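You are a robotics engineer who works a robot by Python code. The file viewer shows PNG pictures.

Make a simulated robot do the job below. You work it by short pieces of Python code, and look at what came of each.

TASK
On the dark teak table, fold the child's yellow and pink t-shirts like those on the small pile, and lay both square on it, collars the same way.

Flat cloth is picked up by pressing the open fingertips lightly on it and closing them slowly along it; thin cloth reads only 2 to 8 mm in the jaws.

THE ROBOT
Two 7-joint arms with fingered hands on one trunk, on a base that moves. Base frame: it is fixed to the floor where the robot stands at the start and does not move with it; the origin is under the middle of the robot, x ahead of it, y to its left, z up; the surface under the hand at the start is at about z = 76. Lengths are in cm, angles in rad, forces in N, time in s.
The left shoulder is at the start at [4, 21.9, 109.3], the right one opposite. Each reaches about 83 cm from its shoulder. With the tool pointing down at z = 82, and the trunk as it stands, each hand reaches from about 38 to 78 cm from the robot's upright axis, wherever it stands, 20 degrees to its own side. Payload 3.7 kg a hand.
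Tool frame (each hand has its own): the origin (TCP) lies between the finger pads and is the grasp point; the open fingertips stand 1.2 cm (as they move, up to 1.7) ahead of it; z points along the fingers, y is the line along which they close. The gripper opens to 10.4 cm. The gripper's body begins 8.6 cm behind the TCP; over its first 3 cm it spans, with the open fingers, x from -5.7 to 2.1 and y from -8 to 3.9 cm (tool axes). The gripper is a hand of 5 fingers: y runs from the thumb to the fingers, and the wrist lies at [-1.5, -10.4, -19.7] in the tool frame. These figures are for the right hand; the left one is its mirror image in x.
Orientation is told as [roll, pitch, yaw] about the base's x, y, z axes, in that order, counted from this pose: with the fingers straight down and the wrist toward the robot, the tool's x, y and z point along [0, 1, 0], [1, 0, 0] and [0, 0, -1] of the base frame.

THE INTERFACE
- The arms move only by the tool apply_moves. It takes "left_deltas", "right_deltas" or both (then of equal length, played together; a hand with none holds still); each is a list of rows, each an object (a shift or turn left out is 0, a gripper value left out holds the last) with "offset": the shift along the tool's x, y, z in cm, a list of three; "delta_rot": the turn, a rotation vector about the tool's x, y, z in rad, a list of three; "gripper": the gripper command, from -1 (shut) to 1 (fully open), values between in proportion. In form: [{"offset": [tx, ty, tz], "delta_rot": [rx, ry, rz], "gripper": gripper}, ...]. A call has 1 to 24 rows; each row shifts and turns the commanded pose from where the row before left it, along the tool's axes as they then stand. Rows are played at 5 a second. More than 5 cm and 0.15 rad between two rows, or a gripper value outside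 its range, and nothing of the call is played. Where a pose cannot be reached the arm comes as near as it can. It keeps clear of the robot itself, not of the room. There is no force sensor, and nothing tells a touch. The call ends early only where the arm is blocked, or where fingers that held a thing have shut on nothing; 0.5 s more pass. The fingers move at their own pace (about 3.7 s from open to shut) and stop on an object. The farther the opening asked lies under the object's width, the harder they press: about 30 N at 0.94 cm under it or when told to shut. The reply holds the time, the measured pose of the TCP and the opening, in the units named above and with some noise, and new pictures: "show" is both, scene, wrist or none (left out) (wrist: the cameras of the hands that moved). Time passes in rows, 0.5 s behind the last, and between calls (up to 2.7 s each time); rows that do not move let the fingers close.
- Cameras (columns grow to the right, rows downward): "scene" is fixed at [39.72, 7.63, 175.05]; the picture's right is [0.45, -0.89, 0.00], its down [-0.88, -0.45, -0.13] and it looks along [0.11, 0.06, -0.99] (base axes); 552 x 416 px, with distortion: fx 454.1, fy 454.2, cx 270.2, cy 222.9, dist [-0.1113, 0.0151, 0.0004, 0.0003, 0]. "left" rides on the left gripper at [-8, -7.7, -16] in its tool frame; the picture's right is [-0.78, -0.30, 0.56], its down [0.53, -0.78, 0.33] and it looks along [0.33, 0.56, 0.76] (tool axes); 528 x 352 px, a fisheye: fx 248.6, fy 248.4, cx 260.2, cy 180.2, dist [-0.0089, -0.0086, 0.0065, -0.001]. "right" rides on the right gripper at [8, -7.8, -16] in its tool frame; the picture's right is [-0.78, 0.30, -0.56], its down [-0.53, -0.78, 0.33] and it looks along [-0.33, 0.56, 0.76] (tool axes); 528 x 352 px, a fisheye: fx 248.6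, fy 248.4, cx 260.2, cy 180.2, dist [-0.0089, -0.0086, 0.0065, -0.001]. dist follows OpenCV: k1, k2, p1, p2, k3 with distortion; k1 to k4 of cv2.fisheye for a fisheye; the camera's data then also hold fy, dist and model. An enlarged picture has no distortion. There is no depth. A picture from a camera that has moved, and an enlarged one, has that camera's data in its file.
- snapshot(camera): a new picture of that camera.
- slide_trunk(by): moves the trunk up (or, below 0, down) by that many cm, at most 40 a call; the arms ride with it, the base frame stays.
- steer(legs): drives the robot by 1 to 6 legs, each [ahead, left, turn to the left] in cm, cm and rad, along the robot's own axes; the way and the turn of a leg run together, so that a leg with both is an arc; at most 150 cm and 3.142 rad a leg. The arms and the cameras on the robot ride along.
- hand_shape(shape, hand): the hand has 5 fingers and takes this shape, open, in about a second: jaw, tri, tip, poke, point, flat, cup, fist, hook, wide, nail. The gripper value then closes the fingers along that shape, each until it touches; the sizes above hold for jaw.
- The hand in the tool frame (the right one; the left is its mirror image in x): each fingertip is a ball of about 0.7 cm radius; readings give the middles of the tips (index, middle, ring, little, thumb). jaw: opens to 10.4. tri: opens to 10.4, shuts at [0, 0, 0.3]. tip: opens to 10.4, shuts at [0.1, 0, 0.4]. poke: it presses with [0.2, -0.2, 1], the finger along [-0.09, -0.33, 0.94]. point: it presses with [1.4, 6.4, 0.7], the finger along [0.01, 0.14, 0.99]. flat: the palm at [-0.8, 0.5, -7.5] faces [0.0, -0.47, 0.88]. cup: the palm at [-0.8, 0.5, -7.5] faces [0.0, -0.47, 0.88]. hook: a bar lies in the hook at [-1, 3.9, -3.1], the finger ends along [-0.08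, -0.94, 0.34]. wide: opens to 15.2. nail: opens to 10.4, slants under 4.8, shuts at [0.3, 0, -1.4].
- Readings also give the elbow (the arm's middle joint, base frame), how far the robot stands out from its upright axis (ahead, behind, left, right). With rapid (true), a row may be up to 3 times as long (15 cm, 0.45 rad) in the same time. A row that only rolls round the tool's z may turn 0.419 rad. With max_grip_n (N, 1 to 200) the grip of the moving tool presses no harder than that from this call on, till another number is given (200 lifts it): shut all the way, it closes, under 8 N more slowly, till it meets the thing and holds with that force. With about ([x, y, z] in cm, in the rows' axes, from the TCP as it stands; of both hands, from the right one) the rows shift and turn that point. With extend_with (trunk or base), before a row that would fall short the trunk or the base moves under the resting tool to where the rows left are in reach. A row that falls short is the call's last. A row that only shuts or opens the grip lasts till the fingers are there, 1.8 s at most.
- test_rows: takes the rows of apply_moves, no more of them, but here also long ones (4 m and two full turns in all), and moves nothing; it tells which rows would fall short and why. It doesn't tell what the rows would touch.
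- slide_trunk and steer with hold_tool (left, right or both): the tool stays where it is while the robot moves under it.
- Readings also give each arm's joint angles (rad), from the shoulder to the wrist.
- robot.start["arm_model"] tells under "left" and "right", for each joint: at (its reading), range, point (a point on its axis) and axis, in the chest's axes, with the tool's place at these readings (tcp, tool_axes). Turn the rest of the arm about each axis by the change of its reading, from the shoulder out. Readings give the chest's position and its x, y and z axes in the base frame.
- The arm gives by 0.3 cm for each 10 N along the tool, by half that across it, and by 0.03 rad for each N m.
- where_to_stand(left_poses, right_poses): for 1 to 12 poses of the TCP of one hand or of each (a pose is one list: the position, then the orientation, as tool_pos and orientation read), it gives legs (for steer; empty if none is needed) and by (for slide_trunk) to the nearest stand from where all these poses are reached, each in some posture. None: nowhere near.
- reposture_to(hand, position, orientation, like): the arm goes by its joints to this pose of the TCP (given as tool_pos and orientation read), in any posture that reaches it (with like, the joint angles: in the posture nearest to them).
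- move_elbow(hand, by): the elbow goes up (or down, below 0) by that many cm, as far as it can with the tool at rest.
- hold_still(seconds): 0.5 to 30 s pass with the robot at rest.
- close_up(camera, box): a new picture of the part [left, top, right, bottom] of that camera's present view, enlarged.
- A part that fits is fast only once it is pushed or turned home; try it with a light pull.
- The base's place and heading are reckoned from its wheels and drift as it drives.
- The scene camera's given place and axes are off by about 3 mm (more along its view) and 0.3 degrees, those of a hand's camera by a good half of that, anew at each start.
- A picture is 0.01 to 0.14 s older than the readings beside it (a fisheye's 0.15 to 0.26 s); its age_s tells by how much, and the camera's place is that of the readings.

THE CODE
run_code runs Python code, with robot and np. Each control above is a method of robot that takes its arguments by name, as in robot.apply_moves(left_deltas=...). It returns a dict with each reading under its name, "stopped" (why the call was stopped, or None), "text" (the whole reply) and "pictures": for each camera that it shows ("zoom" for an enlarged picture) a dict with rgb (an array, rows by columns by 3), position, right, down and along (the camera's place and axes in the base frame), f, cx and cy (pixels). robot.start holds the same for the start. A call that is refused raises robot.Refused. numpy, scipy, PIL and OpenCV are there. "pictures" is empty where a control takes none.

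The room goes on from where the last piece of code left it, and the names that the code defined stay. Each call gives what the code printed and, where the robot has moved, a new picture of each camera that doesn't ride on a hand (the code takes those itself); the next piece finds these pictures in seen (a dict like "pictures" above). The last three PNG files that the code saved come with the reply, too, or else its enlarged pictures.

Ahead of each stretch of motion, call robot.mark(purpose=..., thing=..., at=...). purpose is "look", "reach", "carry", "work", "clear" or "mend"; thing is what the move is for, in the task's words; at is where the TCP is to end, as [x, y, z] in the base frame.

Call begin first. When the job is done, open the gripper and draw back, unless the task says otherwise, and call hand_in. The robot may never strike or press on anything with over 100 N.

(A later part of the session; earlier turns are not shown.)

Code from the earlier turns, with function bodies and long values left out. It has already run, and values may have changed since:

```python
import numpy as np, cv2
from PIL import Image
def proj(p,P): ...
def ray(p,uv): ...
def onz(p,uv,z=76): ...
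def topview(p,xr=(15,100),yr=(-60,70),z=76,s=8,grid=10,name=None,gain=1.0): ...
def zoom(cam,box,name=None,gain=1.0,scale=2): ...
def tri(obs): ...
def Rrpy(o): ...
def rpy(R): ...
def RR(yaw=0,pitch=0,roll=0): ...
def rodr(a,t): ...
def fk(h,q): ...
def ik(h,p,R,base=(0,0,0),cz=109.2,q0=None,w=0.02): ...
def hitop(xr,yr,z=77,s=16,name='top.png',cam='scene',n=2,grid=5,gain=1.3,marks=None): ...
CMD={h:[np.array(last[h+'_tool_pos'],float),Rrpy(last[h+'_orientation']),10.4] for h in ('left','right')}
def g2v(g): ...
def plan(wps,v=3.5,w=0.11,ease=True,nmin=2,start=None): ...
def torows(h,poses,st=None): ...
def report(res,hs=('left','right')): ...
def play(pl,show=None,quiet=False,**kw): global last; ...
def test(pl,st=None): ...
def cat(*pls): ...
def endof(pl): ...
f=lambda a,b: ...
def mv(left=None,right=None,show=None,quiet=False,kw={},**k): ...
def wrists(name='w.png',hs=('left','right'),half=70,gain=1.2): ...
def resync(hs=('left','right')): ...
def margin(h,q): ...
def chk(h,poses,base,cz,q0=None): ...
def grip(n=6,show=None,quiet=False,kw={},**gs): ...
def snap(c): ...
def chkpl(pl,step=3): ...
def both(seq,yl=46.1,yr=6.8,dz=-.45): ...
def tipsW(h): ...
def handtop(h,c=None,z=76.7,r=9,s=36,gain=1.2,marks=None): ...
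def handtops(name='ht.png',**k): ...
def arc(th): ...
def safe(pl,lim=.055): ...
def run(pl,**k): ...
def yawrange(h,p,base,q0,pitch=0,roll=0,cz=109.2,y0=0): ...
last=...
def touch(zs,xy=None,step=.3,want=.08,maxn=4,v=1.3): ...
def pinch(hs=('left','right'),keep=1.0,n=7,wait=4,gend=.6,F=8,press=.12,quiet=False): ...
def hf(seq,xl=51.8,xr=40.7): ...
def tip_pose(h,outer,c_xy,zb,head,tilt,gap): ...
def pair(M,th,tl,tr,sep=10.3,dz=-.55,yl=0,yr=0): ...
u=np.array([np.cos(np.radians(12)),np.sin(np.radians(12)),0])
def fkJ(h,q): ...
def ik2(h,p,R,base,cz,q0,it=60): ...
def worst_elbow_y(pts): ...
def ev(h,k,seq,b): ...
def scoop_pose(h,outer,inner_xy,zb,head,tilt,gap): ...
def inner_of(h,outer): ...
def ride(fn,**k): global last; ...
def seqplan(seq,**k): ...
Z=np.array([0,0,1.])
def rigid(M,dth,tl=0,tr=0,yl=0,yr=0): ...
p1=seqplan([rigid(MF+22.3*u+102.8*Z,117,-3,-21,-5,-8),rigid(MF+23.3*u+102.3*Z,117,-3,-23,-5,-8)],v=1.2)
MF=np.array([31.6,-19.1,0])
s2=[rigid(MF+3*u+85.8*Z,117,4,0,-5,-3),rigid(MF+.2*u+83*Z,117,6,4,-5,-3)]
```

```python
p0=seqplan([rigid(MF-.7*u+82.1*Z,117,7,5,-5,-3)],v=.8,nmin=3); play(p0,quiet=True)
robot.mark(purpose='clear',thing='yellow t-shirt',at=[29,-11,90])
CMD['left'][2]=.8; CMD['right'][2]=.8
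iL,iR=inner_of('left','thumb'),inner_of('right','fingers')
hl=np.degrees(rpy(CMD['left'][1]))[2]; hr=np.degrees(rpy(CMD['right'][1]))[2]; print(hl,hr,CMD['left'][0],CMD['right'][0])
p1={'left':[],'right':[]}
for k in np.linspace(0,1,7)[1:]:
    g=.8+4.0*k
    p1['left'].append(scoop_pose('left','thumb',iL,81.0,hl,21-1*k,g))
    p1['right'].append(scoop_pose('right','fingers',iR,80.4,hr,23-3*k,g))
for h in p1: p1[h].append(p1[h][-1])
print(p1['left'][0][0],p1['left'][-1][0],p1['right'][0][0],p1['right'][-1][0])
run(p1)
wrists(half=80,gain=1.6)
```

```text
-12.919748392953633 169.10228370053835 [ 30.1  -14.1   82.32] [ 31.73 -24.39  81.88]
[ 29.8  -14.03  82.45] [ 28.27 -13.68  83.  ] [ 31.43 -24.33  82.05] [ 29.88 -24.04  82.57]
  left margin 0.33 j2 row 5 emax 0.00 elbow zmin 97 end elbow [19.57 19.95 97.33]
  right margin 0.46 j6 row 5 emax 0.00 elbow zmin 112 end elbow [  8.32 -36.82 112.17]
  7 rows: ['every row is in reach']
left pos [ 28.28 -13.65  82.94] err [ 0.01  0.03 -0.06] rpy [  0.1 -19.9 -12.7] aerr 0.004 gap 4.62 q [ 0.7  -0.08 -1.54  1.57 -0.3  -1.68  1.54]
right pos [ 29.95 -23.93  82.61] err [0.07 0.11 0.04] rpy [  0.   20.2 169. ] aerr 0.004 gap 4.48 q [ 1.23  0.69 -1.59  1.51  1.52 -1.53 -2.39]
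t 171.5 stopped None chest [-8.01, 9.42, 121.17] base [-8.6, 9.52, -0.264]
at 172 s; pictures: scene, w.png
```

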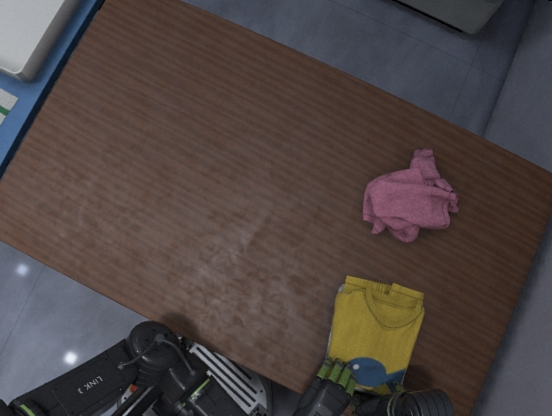

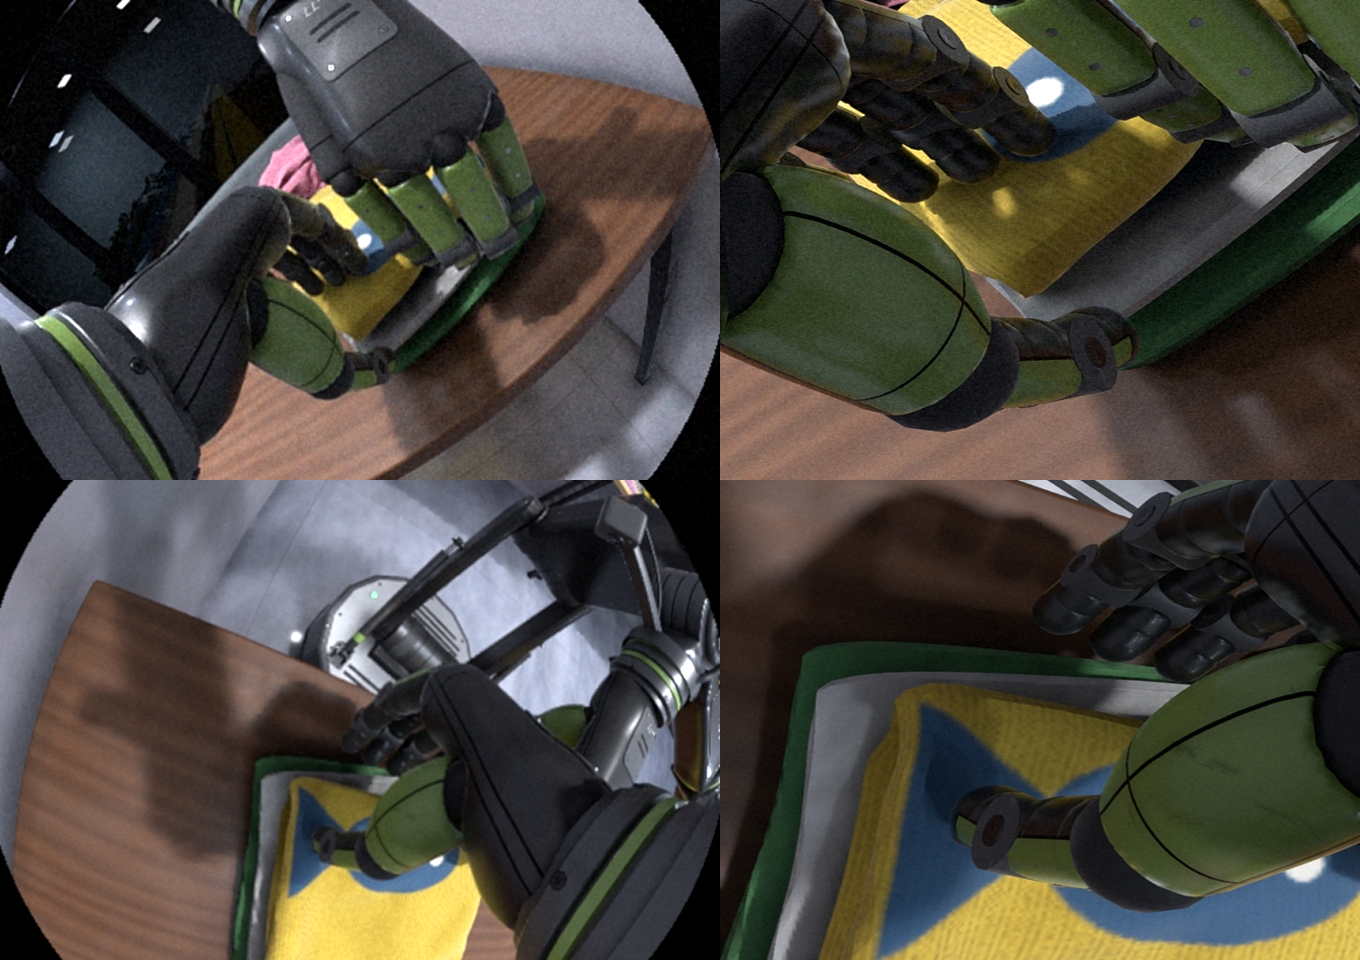

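```python
def enh(z,name,scale=2,gain=1.0):
    im=z['rgb'] if isinstance(z,dict) else z
    lab=cv2.cvtColor(im,cv2.COLOR_RGB2LAB); lab[...,0]=cv2.createCLAHE(2.5,(4,4)).apply(lab[...,0]); im=cv2.cvtColor(lab,cv2.COLOR_LAB2RGB)
    im=np.clip(im*gain,0,255).astype(np.uint8)
    Image.fromarray(im).resize((int(im.shape[1]*scale),int(im.shape[0]*scale)),Image.LANCZOS).save(name)
def zavg(cam,box,n=4):
    zs=[robot.close_up(camera=cam,box=box)['pictures']['zoom'] for _ in range(n)]
    z=dict(zs[0]); z['rgb']=np.mean([a['rgb'] for a in zs],0).astype(np.uint8); return z
za=zavg('scene',[400,160,466,225]); enh(za,'z1.png',2.2,1.2)
zb=zavg('scene',[356,185,422,247]); enh(zb,'z2.png',2.2,1.2)
zc=zavg('scene',[385,142,451,200]); enh(zc,'z3.png',2.2,1.2)
```

```text
at 172 s; pictures: z1.png, z2.png, z3.png
```

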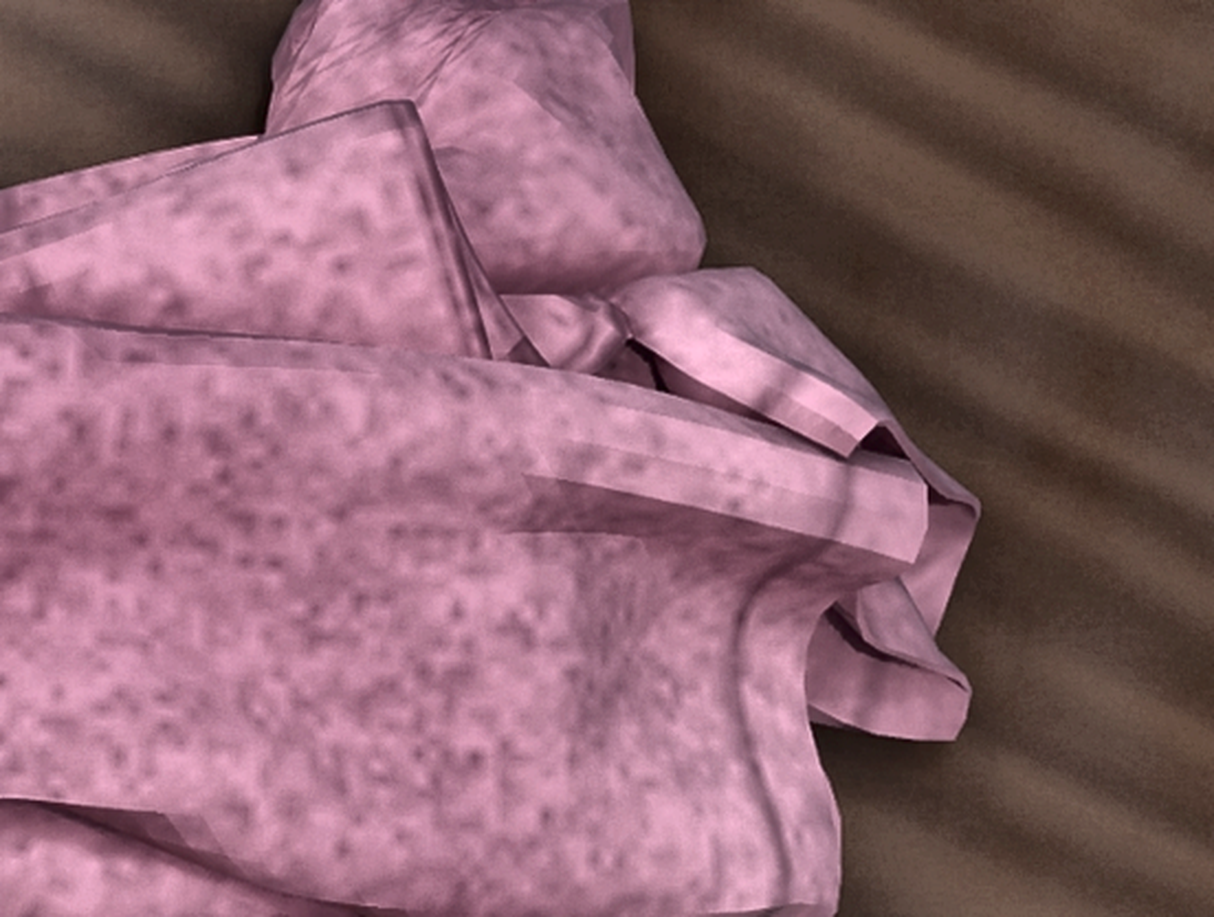

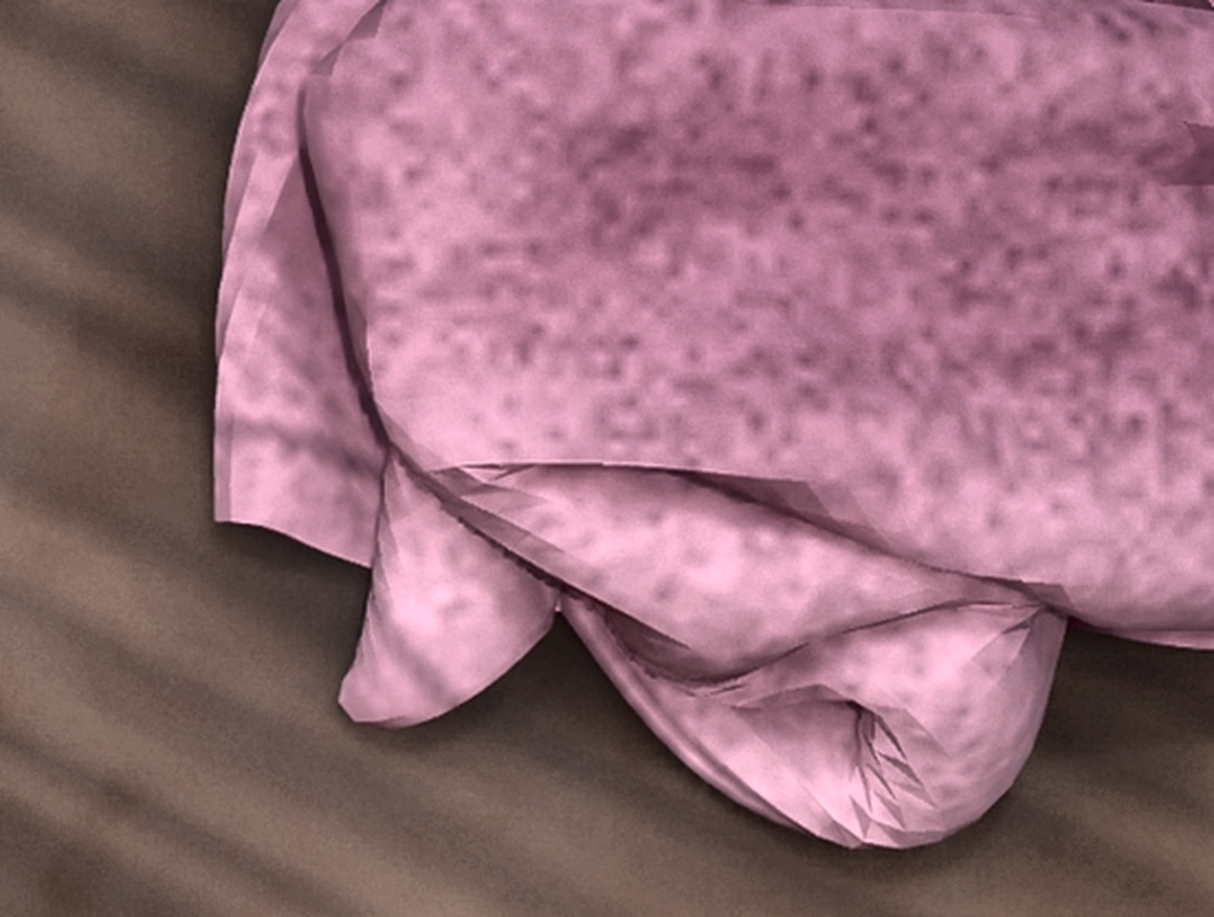

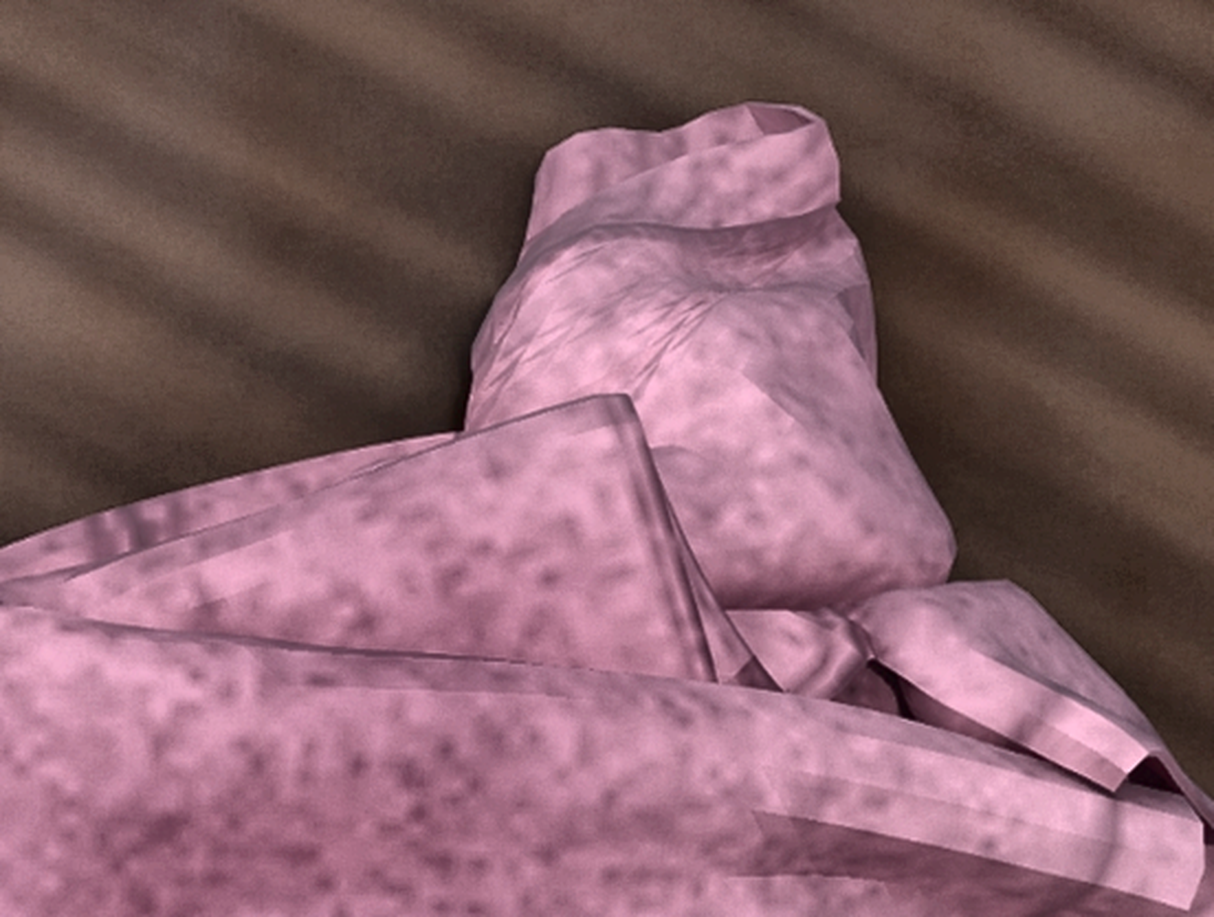

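```python
for base,cz in [((0,19,-20),106),((1,17,-22),106),((1,15,-20),109),((1,12,-15),109),((2,17,-28),109)]:
    out=[]
    for yaw in (20,0,-30,-60,-90):
        q,e,pts,pc=ik2('left',(61.5,-4,77.5),RR(yaw,-8),base,cz,np.array(last['left_joint angles'])); m=margin('left',q)
        out.append('%d: e%.1f m%.2f/j%d el%.2f'%(yaw,e,m[0],m[1],q[3]))
    print(base,cz,' | '.join(out))
print(last['stands out'])
```

```text
(0, 19, -20) 106 20: e0.0 m0.15/j2 el0.58 | 0: e0.0 m0.33/j2 el0.95 | -30: e0.0 m0.56/j2 el1.14 | -60: e0.0 m0.65/j2 el1.02 | -90: e0.0 m0.43/j4 el0.46
(1, 17, -22) 106 20: e0.0 m0.31/j2 el0.89 | 0: e0.0 m0.45/j2 el1.16 | -30: e0.0 m0.68/j2 el1.32 | -60: e0.0 m0.80/j2 el1.21 | -90: e0.0 m0.68/j2 el0.80
(1, 15, -20) 109 20: e0.0 m0.31/j2 el0.90 | 0: e0.0 m0.47/j2 el1.16 | -30: e0.0 m0.69/j2 el1.30 | -60: e0.0 m0.79/j2 el1.18 | -90: e0.0 m0.66/j2 el0.75
(1, 12, -15) 109 20: e0.0 m0.30/j2 el0.93 | 0: e0.0 m0.45/j2 el1.17 | -30: e0.0 m0.66/j2 el1.29 | -60: e0.0 m0.74/j2 el1.15 | -90: e0.0 m0.58/j2 el0.68
(2, 17, -28) 109 20: e0.0 m0.29/j6 el1.06 | 0: e0.0 m0.46/j6 el1.30 | -30: e0.0 m0.83/j2 el1.44 | -60: e0.0 m0.96/j2 el1.35 | -90: e0.0 m0.81/j5 el1.01
[54.0, 31.0, 28.0, 48.0]
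at 172 s; pictures: none, as the robot has not moved
```

```python
robot.mark(purpose='clear',thing='yellow t-shirt',at=[36,2,102])
pL,RL,_=CMD['left']; pR,RRr,_=CMD['right']
pl=plan({'left':[(pL+[-.2,0,3],RL,None),((30,-9,92),RR(-13,-16),4.5),((36,2,102),RR(-10,-12),4.5)],
         'right':[(pR+[-.2,0,3],RRr,None),((31,-23,92),RR(140,14),4.5),((31,-20,102),RR(85,0),4.5)]},v=3.5,w=.13)
run(pl); print(last['right_elbow'],last['left_elbow'],last['stands out'])
```

```text
  left margin 0.05 j6 row 9 emax 0.00 elbow zmin 95 end elbow [15.52 20.5  94.51]
  right margin 0.35 j6 row 5 emax 0.00 elbow zmin 113 end elbow [  4.32 -40.79 118.21]
  15 rows: ['every row is in reach']
left pos [ 35.96   1.99 101.97] err [-0.04 -0.01 -0.03] rpy [ -0.3 -12.1  -9.9] aerr 0.006 gap 4.56 q [ 1.01  0.33 -1.1   2.2   0.28 -2.01  1.28]
right pos [ 31.06 -19.89 102.04] err [0.06 0.11 0.04] rpy [ 0.  -0.2 84.9] aerr 0.003 gap 4.48 q [ 1.4   0.9  -1.3   1.62  2.03 -1.38 -1.06]
t 175.1 stopped None chest [-7.98, 9.5, 121.25] base [-8.6, 9.52, -0.264]
[4.18, -40.68, 118.11] [29.0, 31.29, 105.7] [54.0, 31.0, 38.0, 53.0]
at 175 s; pictures: scene
```

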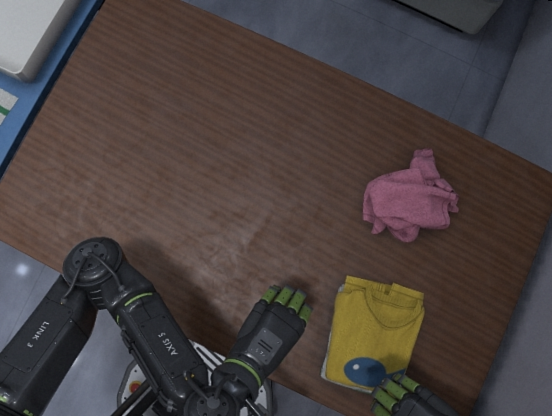

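```python
def safe(pl,wall=-37.5):
    b=last['robot x, y, heading']; base=(b[0],b[1],np.degrees(b[2])); cz=last['chest position'][2]; ok=True
    for h in pl:
        q=np.array(last[h+'_joint angles']); worst=(9,0,0); emax=0; zmin=999; ymin=999; y0=last[h+'_elbow'][1]
        for i,(p,R,_) in enumerate(pl[h]):
            q,e,pts=ik(h,p,R,base,cz,q0=q); m=margin(h,q); emax=max(emax,e)
            if m[0]<worst[0]: worst=(m[0],m[1],i)
            if pts[3][0]>12: zmin=min(zmin,pts[3][2])
            ymin=min(ymin,pts[3][1],pts[5][1])
        print(' ',h,'margin %.2f j%d row %d'%worst,'emax %.2f'%emax,'elbow zmin %.0f ymin %.0f'%(zmin,ymin),'end',pts[3])
        if emax>.25 or zmin<83.5 or ymin<min(wall,y0-.3): ok=False
    n=len(next(iter(pl.values()))); ii=np.unique(np.linspace(0,n-1,min(n,24)).round().astype(int))
    t=robot.test_rows(**{h+'_deltas':torows(h,[pl[h][i] for i in ii]) for h in pl})['text'].split('\n')
    t=[a for a in t if 'fingertips' not in a]; print(' ',n,'rows:',t)
    return ok and 'every row is in reach' in t[0]
hitop((22,57),(-35,0),81,24,'top2.png',n=2);
robot.mark(purpose='reach',thing='pink t-shirt',at=[61.5,-4,77.5])
# displacement (9.1, 7.5) in the room, turn -0.10
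hd=last['robot x, y, heading'][2]-0.05; d=np.array([9.1,7.8]); leg=[float(d[0]*np.cos(hd)+d[1]*np.sin(hd)),float(-d[0]*np.sin(hd)+d[1]*np.cos(hd)),-0.10]; print(leg)
ride(robot.steer,legs=[leg])
ride(robot.slide_trunk,by=-12)
L,R=snap('left'),snap('right')
c=proj(L,np.array([68,-10,78.])); print(c)
enh(zavg('left',[int(c[0]-75),int(c[1]-60),int(c[0]+75),int(c[1]+60)],2),'z1.png',2)
```

```text
[6.245910994641334, 10.229300848397143, -0.1]
left pos [ 43.77   5.29 101.97] err [0. 0. 0.] rpy [ -0.1 -12.1 -15.6] aerr 0.000 gap 4.56 q [ 1.01  0.33 -1.11  2.2   0.28 -2.01  1.28]
right pos [ 36.69 -16.02 102.02] err [0. 0. 0.] rpy [ 0.  -0.1 79.3] aerr 0.000 gap 4.48 q [ 1.4   0.9  -1.3   1.62  2.02 -1.38 -1.06]
t 176.9 stopped None chest [0.85, 17.11, 121.25] base [0.75, 17.25, -0.364]
stands out [54.0, 31.0, 38.0, 53.0] elbows [39.71, 35.01, 105.8] [7.79, -34.1, 118.09]
left pos [43.71  5.21 90.07] err [0. 0. 0.] rpy [ -0.1 -12.2 -15.6] aerr 0.000 gap 4.56 q [ 1.01  0.33 -1.1   2.2   0.28 -2.01  1.28]
right pos [ 36.64 -16.05  90.07] err [0. 0. 0.] rpy [-0.1 -0.1 79.3] aerr 0.000 gap 4.48 q [ 1.4   0.89 -1.3   1.61  2.03 -1.38 -1.06]
t 178.9 stopped None chest [0.65, 17.11, 109.14] base [0.74, 17.24, -0.364]
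stands out [54.0, 38.0, 37.0, 53.0] elbows [39.79, 34.99, 93.8] [7.9, -34.09, 105.99]
[310.84 105.11]
at 179 s; pictures: scene, top2.png, z1.png
```

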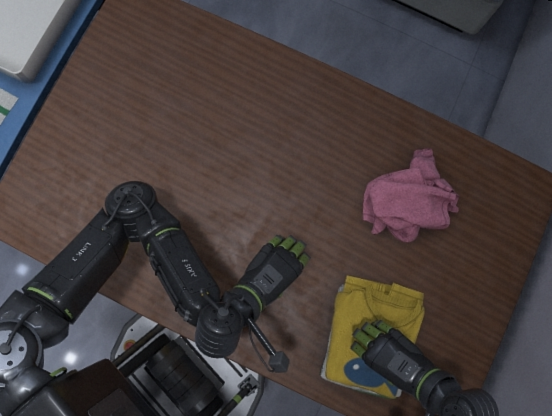

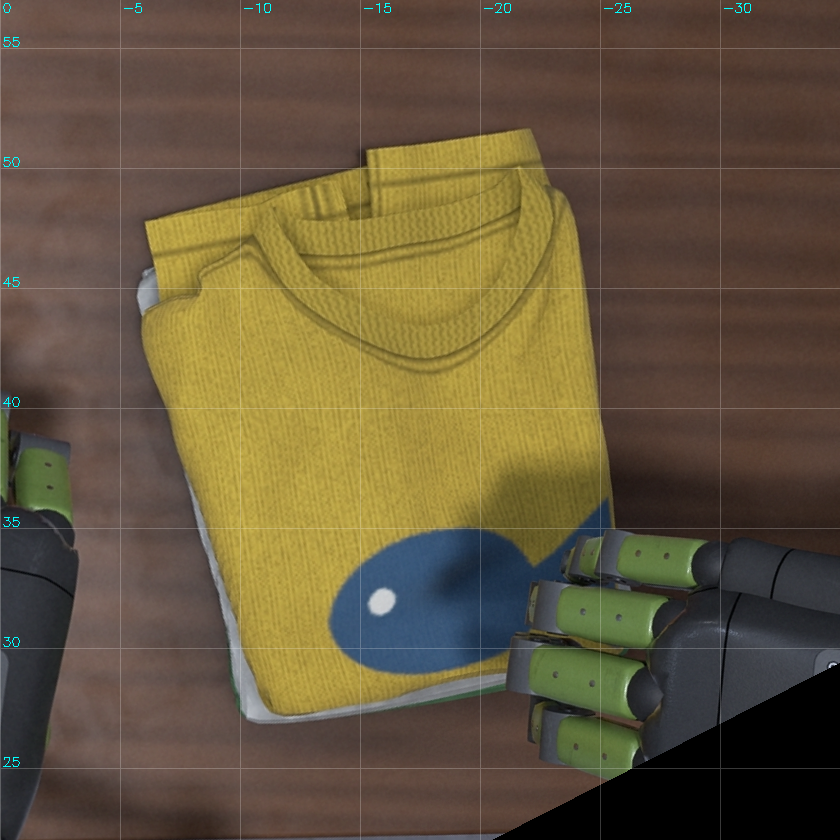

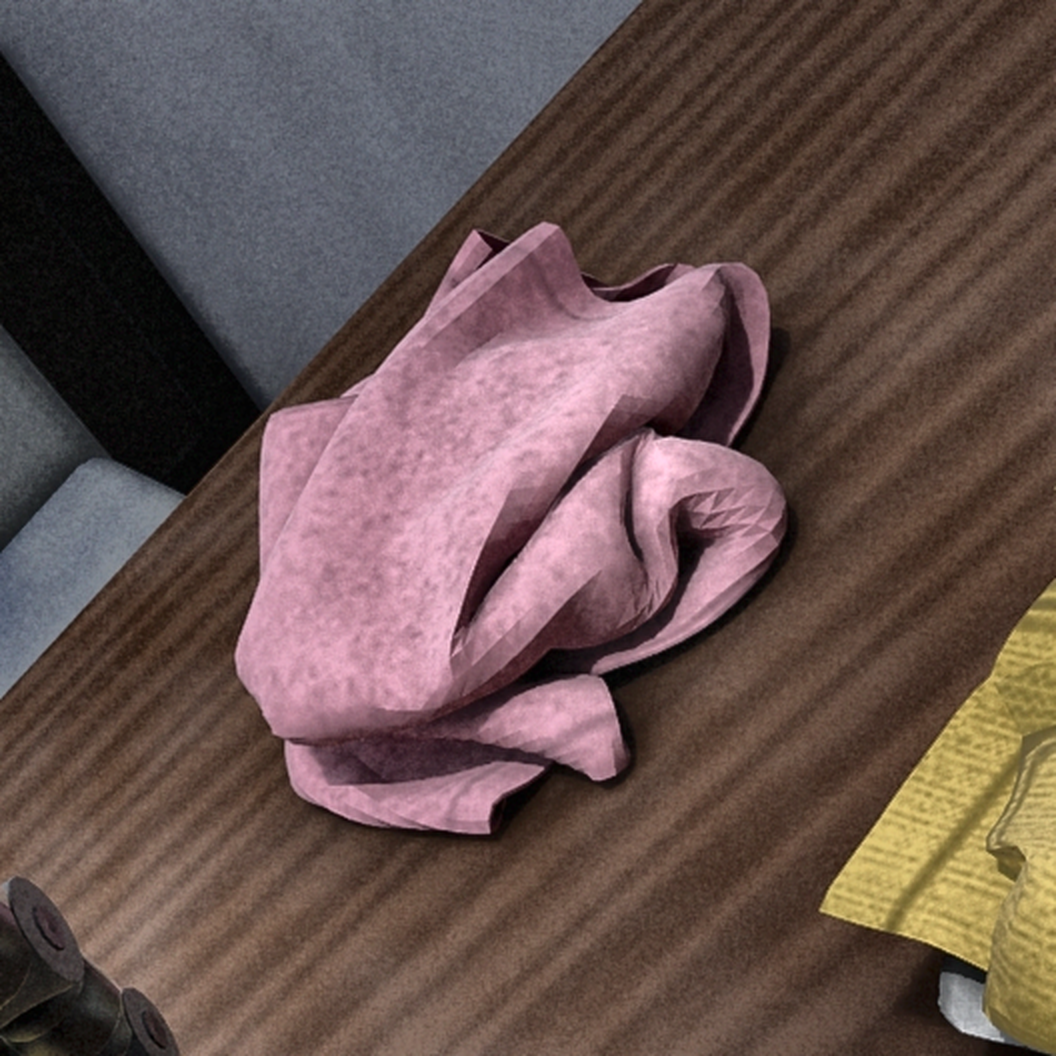

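```python
report(last)
robot.mark(purpose='reach',thing='pink t-shirt',at=[61.8,-4.8,77.5])
pl=plan({'left':[((54,-1,87.5),RR(-9,-6),3.6),((61.3,-4.6,82),RR(-5,-2),3.3)]})
run(pl)
im=handtop('left',c=np.array([62,-5]),z=77,r=8,s=56,gain=1.3); Image.fromarray(im).save('ht.png')
wrists(hs=('left',),half=70,gain=1.4)
```

```text
left pos [43.71  5.21 90.07] err [0. 0. 0.] rpy [ -0.1 -12.2 -15.6] aerr 0.000 gap 4.56 q [ 1.01  0.33 -1.1   2.2   0.28 -2.01  1.28]
right pos [ 36.64 -16.05  90.07] err [0. 0. 0.] rpy [-0.1 -0.1 79.3] aerr 0.000 gap 4.48 q [ 1.4   0.89 -1.3   1.61  2.03 -1.38 -1.06]
t 178.9 stopped None chest [0.65, 17.11, 109.14] base [0.74, 17.24, -0.364]
  left margin 0.05 j6 row 0 emax 0.00 elbow zmin 96 ymin -2 end [39.89 25.11 98.27]
  8 rows: ['every row is in reach']
left pos [61.27 -4.64 81.95] err [-0.03 -0.04 -0.05] rpy [ 0.  -1.7 -5.3] aerr 0.007 gap 3.31 q [ 1.14  0.02 -1.04  1.06  0.32 -1.46  1.11]
t 181.0 stopped None chest [0.71, 17.05, 109.19] base [0.74, 17.24, -0.364]
at 181 s; pictures: scene, _t.png, ht.png, w.png
```

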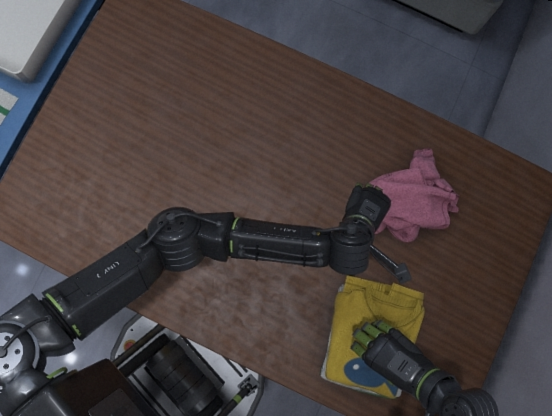

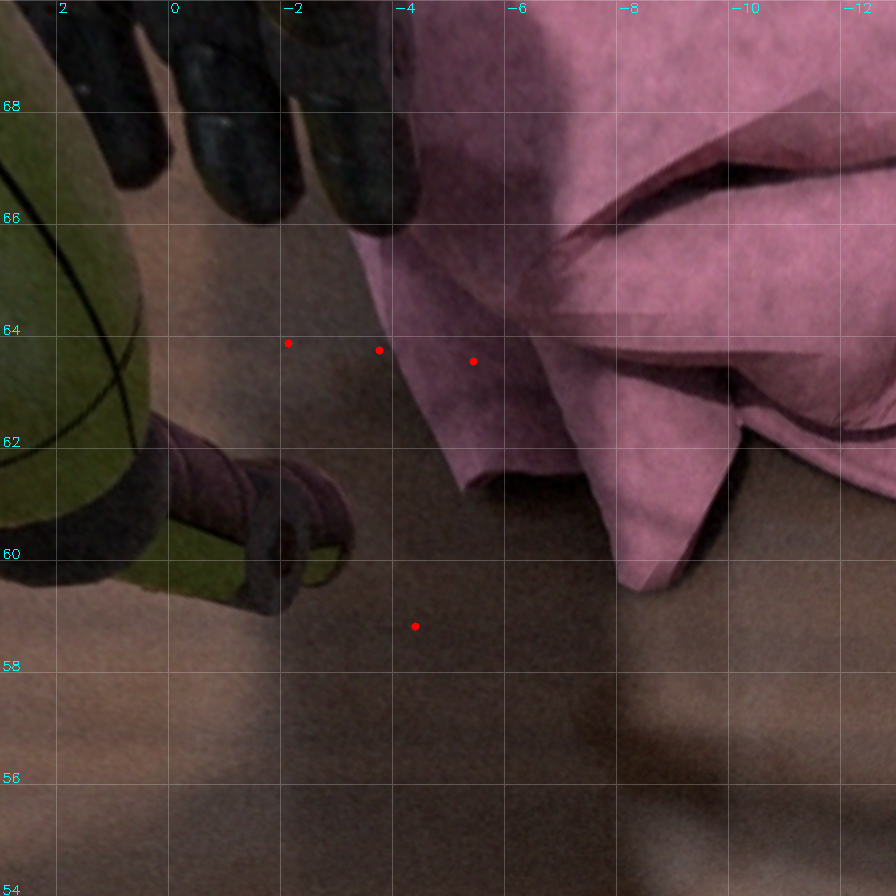

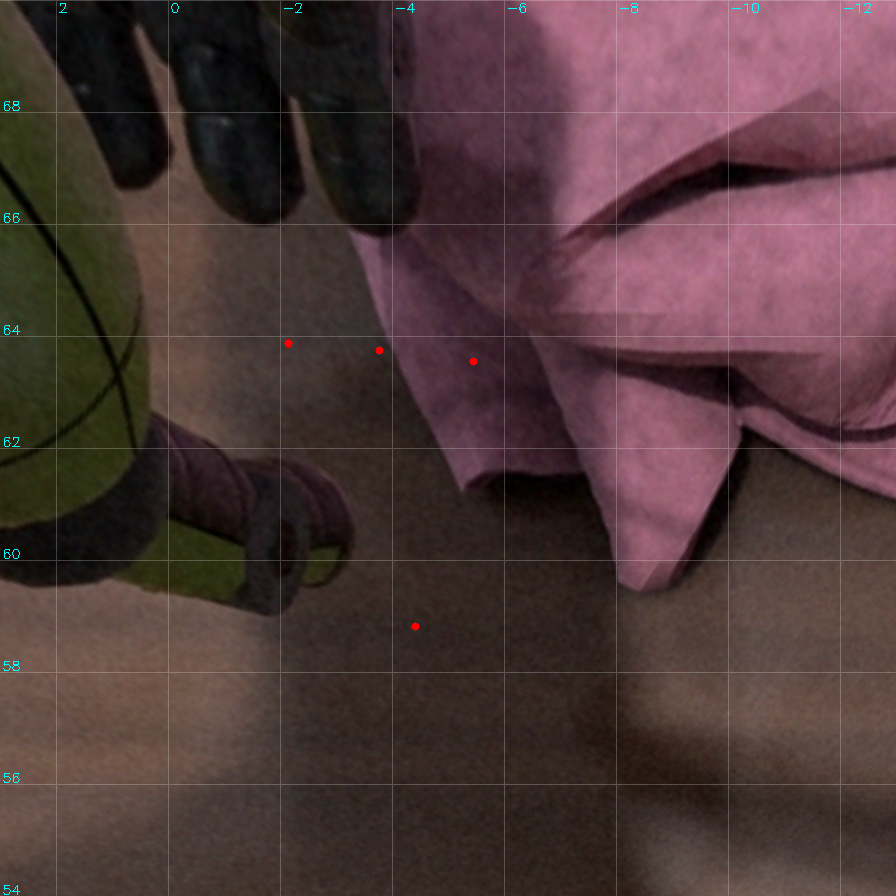

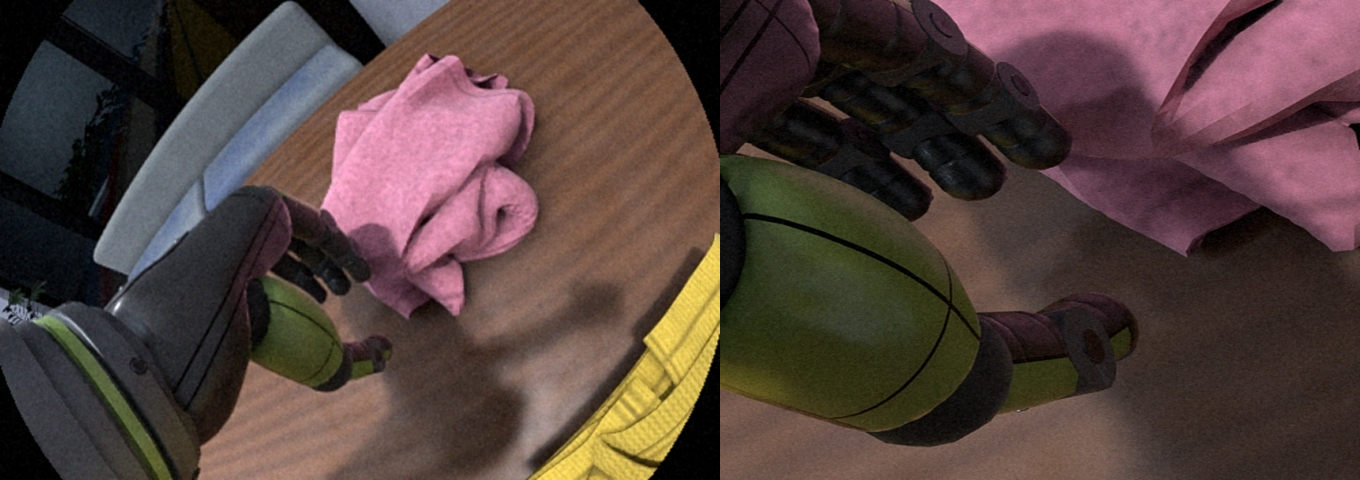

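```python
import os
if os.path.exists('_t.png'): os.remove('_t.png')
pl=plan({'left':[((61.7,-5.2,79.6),RR(4,-2),3.3),((61.85,-5.25,77.55),RR(4,-2),3.3)]},v=1.3)
run(pl); print(tipsW('left'))
wrists(hs=('left',),half=50,gain=1.6)
```

```text
left margin 0.31 j2 row 4 emax 0.00 elbow zmin 96 ymin -5 end [37.38 21.64 96.44]
  5 rows: ['every row is in reach']
left pos [61.87 -5.25 77.56] err [0.02 0.   0.01] rpy [ 0.  -2.3  4.1] aerr 0.005 gap 3.31 q [ 1.2  -0.06 -1.26  0.84  0.41 -1.38  1.35]
t 182.4 stopped None chest [0.66, 17.07, 109.19] base [0.74, 17.24, -0.364]
[[64.13 -5.67 77.28]
 [64.17 -4.   77.25]
 [64.03 -2.37 77.64]
 [64.1  -0.92 78.88]
 [59.42 -5.43 77.25]]
at 183 s; pictures: scene, w.png
```

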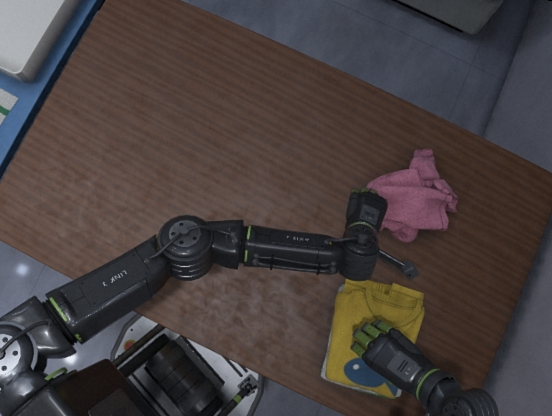

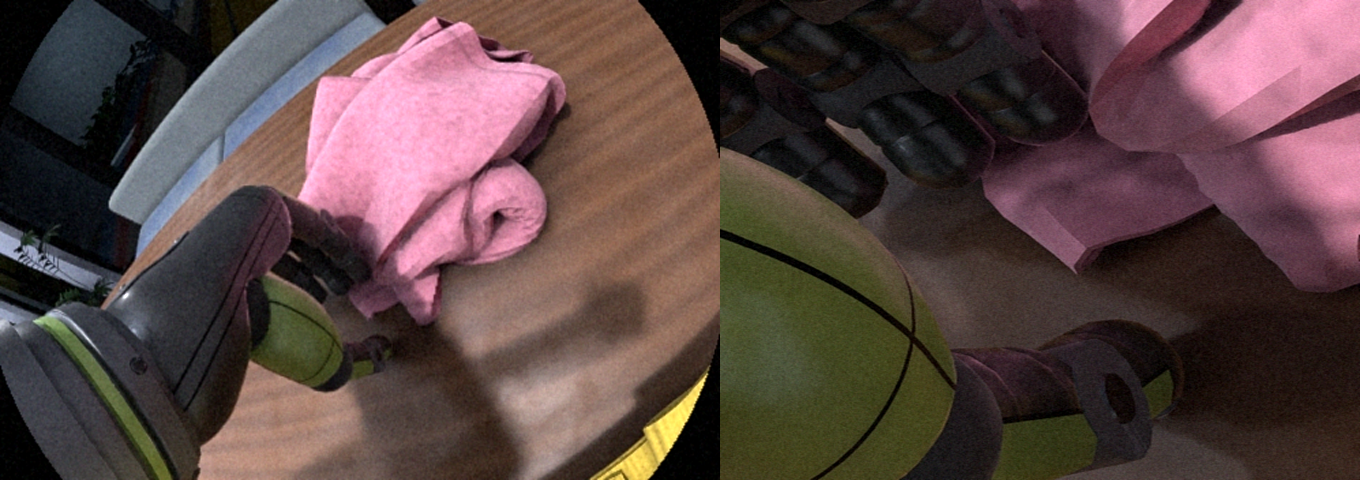

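```python
p,R,g=CMD['left']; rows=[]
for k in np.linspace(0,1,7)[1:]:
    gg=3.3*(1-k); rows.append((p+np.array([.75*(3.3-max(gg,.5))/2,-.15*k,-.2*min(1,2*k)]),RR(4,-2-6*k),gg))
play({'left':rows+[rows[-1]]*3},max_grip_n=8); print(last['left_fingertips'])
wrists(hs=('left',),half=40,gain=2.0)
```

```text
left pos [62.82 -5.57 77.61] err [-0.08 -0.17  0.26] rpy [-0.2 -8.   3.9] aerr 0.005 gap 0.0 q [ 1.26 -0.04 -1.47  0.85  0.47 -1.31  1.49]
t 188.5 stopped None chest [0.58, 17.04, 109.22] base [0.74, 17.24, -0.364]
[[-0.69, 0.54, 0.49], [1.07, -0.01, 0.4], [2.72, 0.03, -0.03], [4.16, 0.2, -1.2], [0.0, -0.62, 0.34]]
at 189 s; pictures: scene, w.png
```

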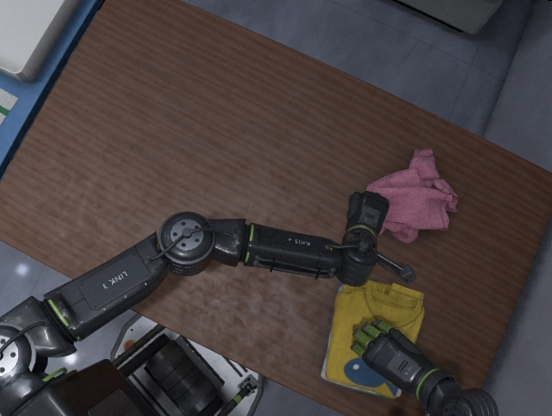

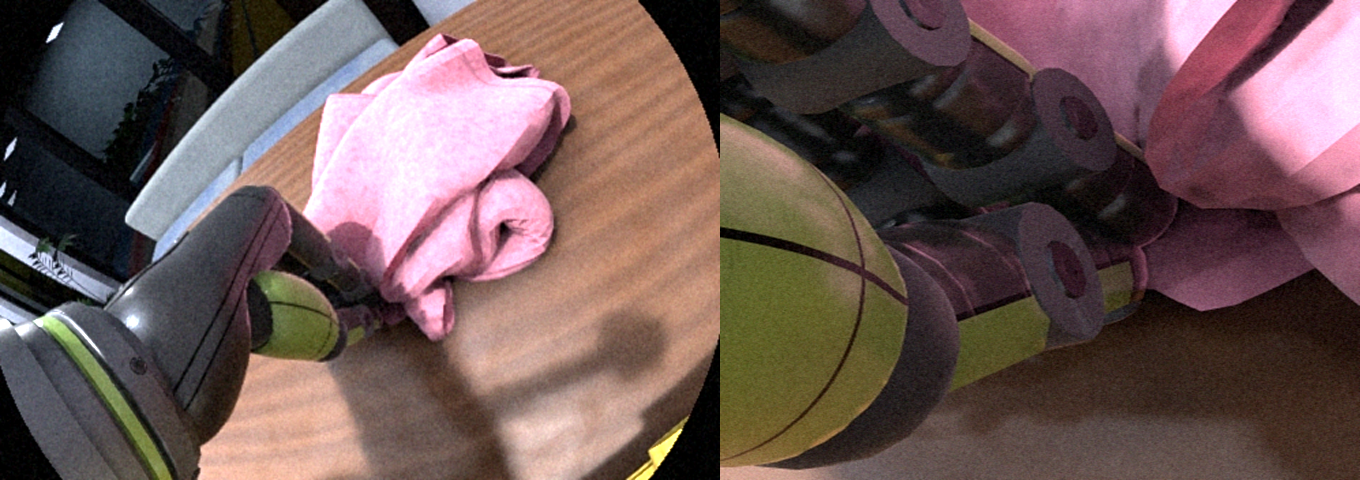

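```python
robot.mark(purpose='mend',thing='pink t-shirt',at=[60,-3.5,80.5])
CMD['left'][0]=CMD['left'][0].copy()
p1=plan({'left':[((61.5,-4.8,77.42),RR(4,-3),0),((58.8,-3.2,77.42),RR(4,0),0)]},v=.9)
p2=plan({'left':[((58.8,-3.2,79),RR(4,0),1.5),((59.5,-3,81.5),RR(-5,0),4.5)]},v=1.0,start=endof(p1))
run(cat(p1,p2))
im=handtop('left',c=np.array([62,-5]),z=77,r=8,s=56,gain=1.5); os.remove('_t.png'); Image.fromarray(im).save('ht.png')
wrists(hs=('left',),half=70,gain=1.5)
```

```text
left margin 0.36 j2 row 0 emax 0.00 elbow zmin 99 ymin -5 end [ 41.71  27.77 101.06]
  11 rows: ['every row is in reach']
left pos [59.53 -2.94 81.33] err [ 0.03  0.06 -0.17] rpy [ 0.  -0.2 -5.1] aerr 0.003 gap 4.33 q [ 1.28  0.15 -1.36  1.2   0.62 -1.43  1.32]
t 191.6 stopped None chest [0.71, 17.03, 109.2] base [0.74, 17.24, -0.364]
at 192 s; pictures: scene, ht.png, w.png
```

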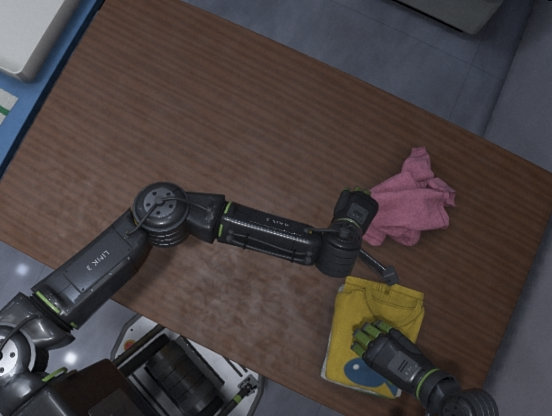

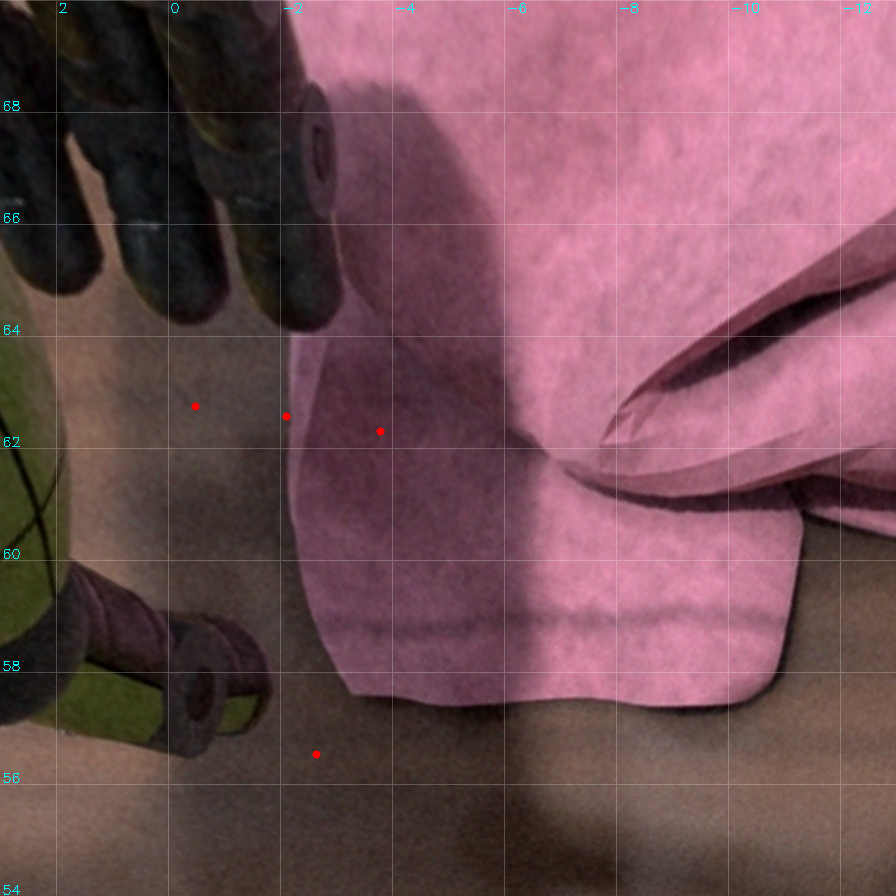

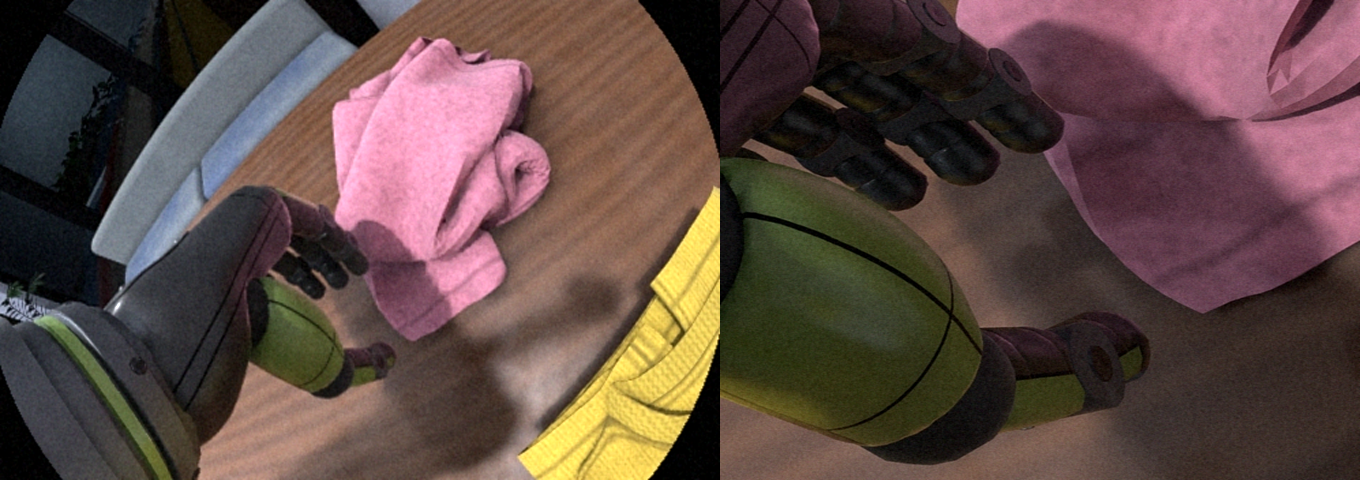

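```python
robot.mark(purpose='reach',thing='pink t-shirt',at=[58.9,-6,77.5])
pl=plan({'left':[((59,-5.2,81.5),RR(-65,0),4.6),((58.9,-6.0,80),RR(-95,-1),4.6)]},w=.14)
run(pl,quiet=True)
touch({'left':77.4},want=.07); print(tipsW('left'))
wrists('w0.png',hs=('left',),half=55,gain=1.6)
grip(left=1.6,n=5,kw=dict(max_grip_n=8)); print(last['left_fingertips'])
wrists(hs=('left',),half=45,gain=1.7)
```

```text
left margin 0.47 j2 row 12 emax 0.00 elbow zmin 100 ymin -0 end [ 40.92  25.68 100.65]
  13 rows: ['every row is in reach']
  left margin 0.45 j2 row 2 emax 0.00 elbow zmin 100 ymin 5 end [40.41 24.98 99.96]
  3 rows: ['every row is in reach']
{'left': (77.4, 0.18)}
left pos [58.94 -6.   77.58] err [0.04 0.   0.18] rpy [  0.1  -1.4 -94.8] aerr 0.008 gap 4.45 q [ 1.24  0.05 -1.14  0.58  1.59 -1.08 -0.97]
t 196.7 stopped None chest [0.66, 17.1, 109.27] base [0.74, 17.24, -0.364]
[[58.   -8.98 77.2 ]
 [59.78 -9.03 77.25]
 [61.4  -9.21 77.69]
 [62.94 -9.51 78.83]
 [59.15 -2.95 77.21]]
left pos [58.89 -6.08 77.59] err [-0.01 -0.08  0.19] rpy [  0.2  -1.4 -95.1] aerr 0.007 gap 1.79 q [ 1.24  0.05 -1.14  0.58  1.59 -1.08 -0.98]
t 199.8 stopped None chest [0.67, 17.07, 109.27] base [0.74, 17.24, -0.364]
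[[-0.61, 1.24, 0.29], [1.12, 1.36, 0.33], [2.76, 1.39, -0.02], [4.23, 1.41, -1.28], [-0.08, -0.8, 0.03]]
at 200 s; pictures: scene, w0.png, w.png
```

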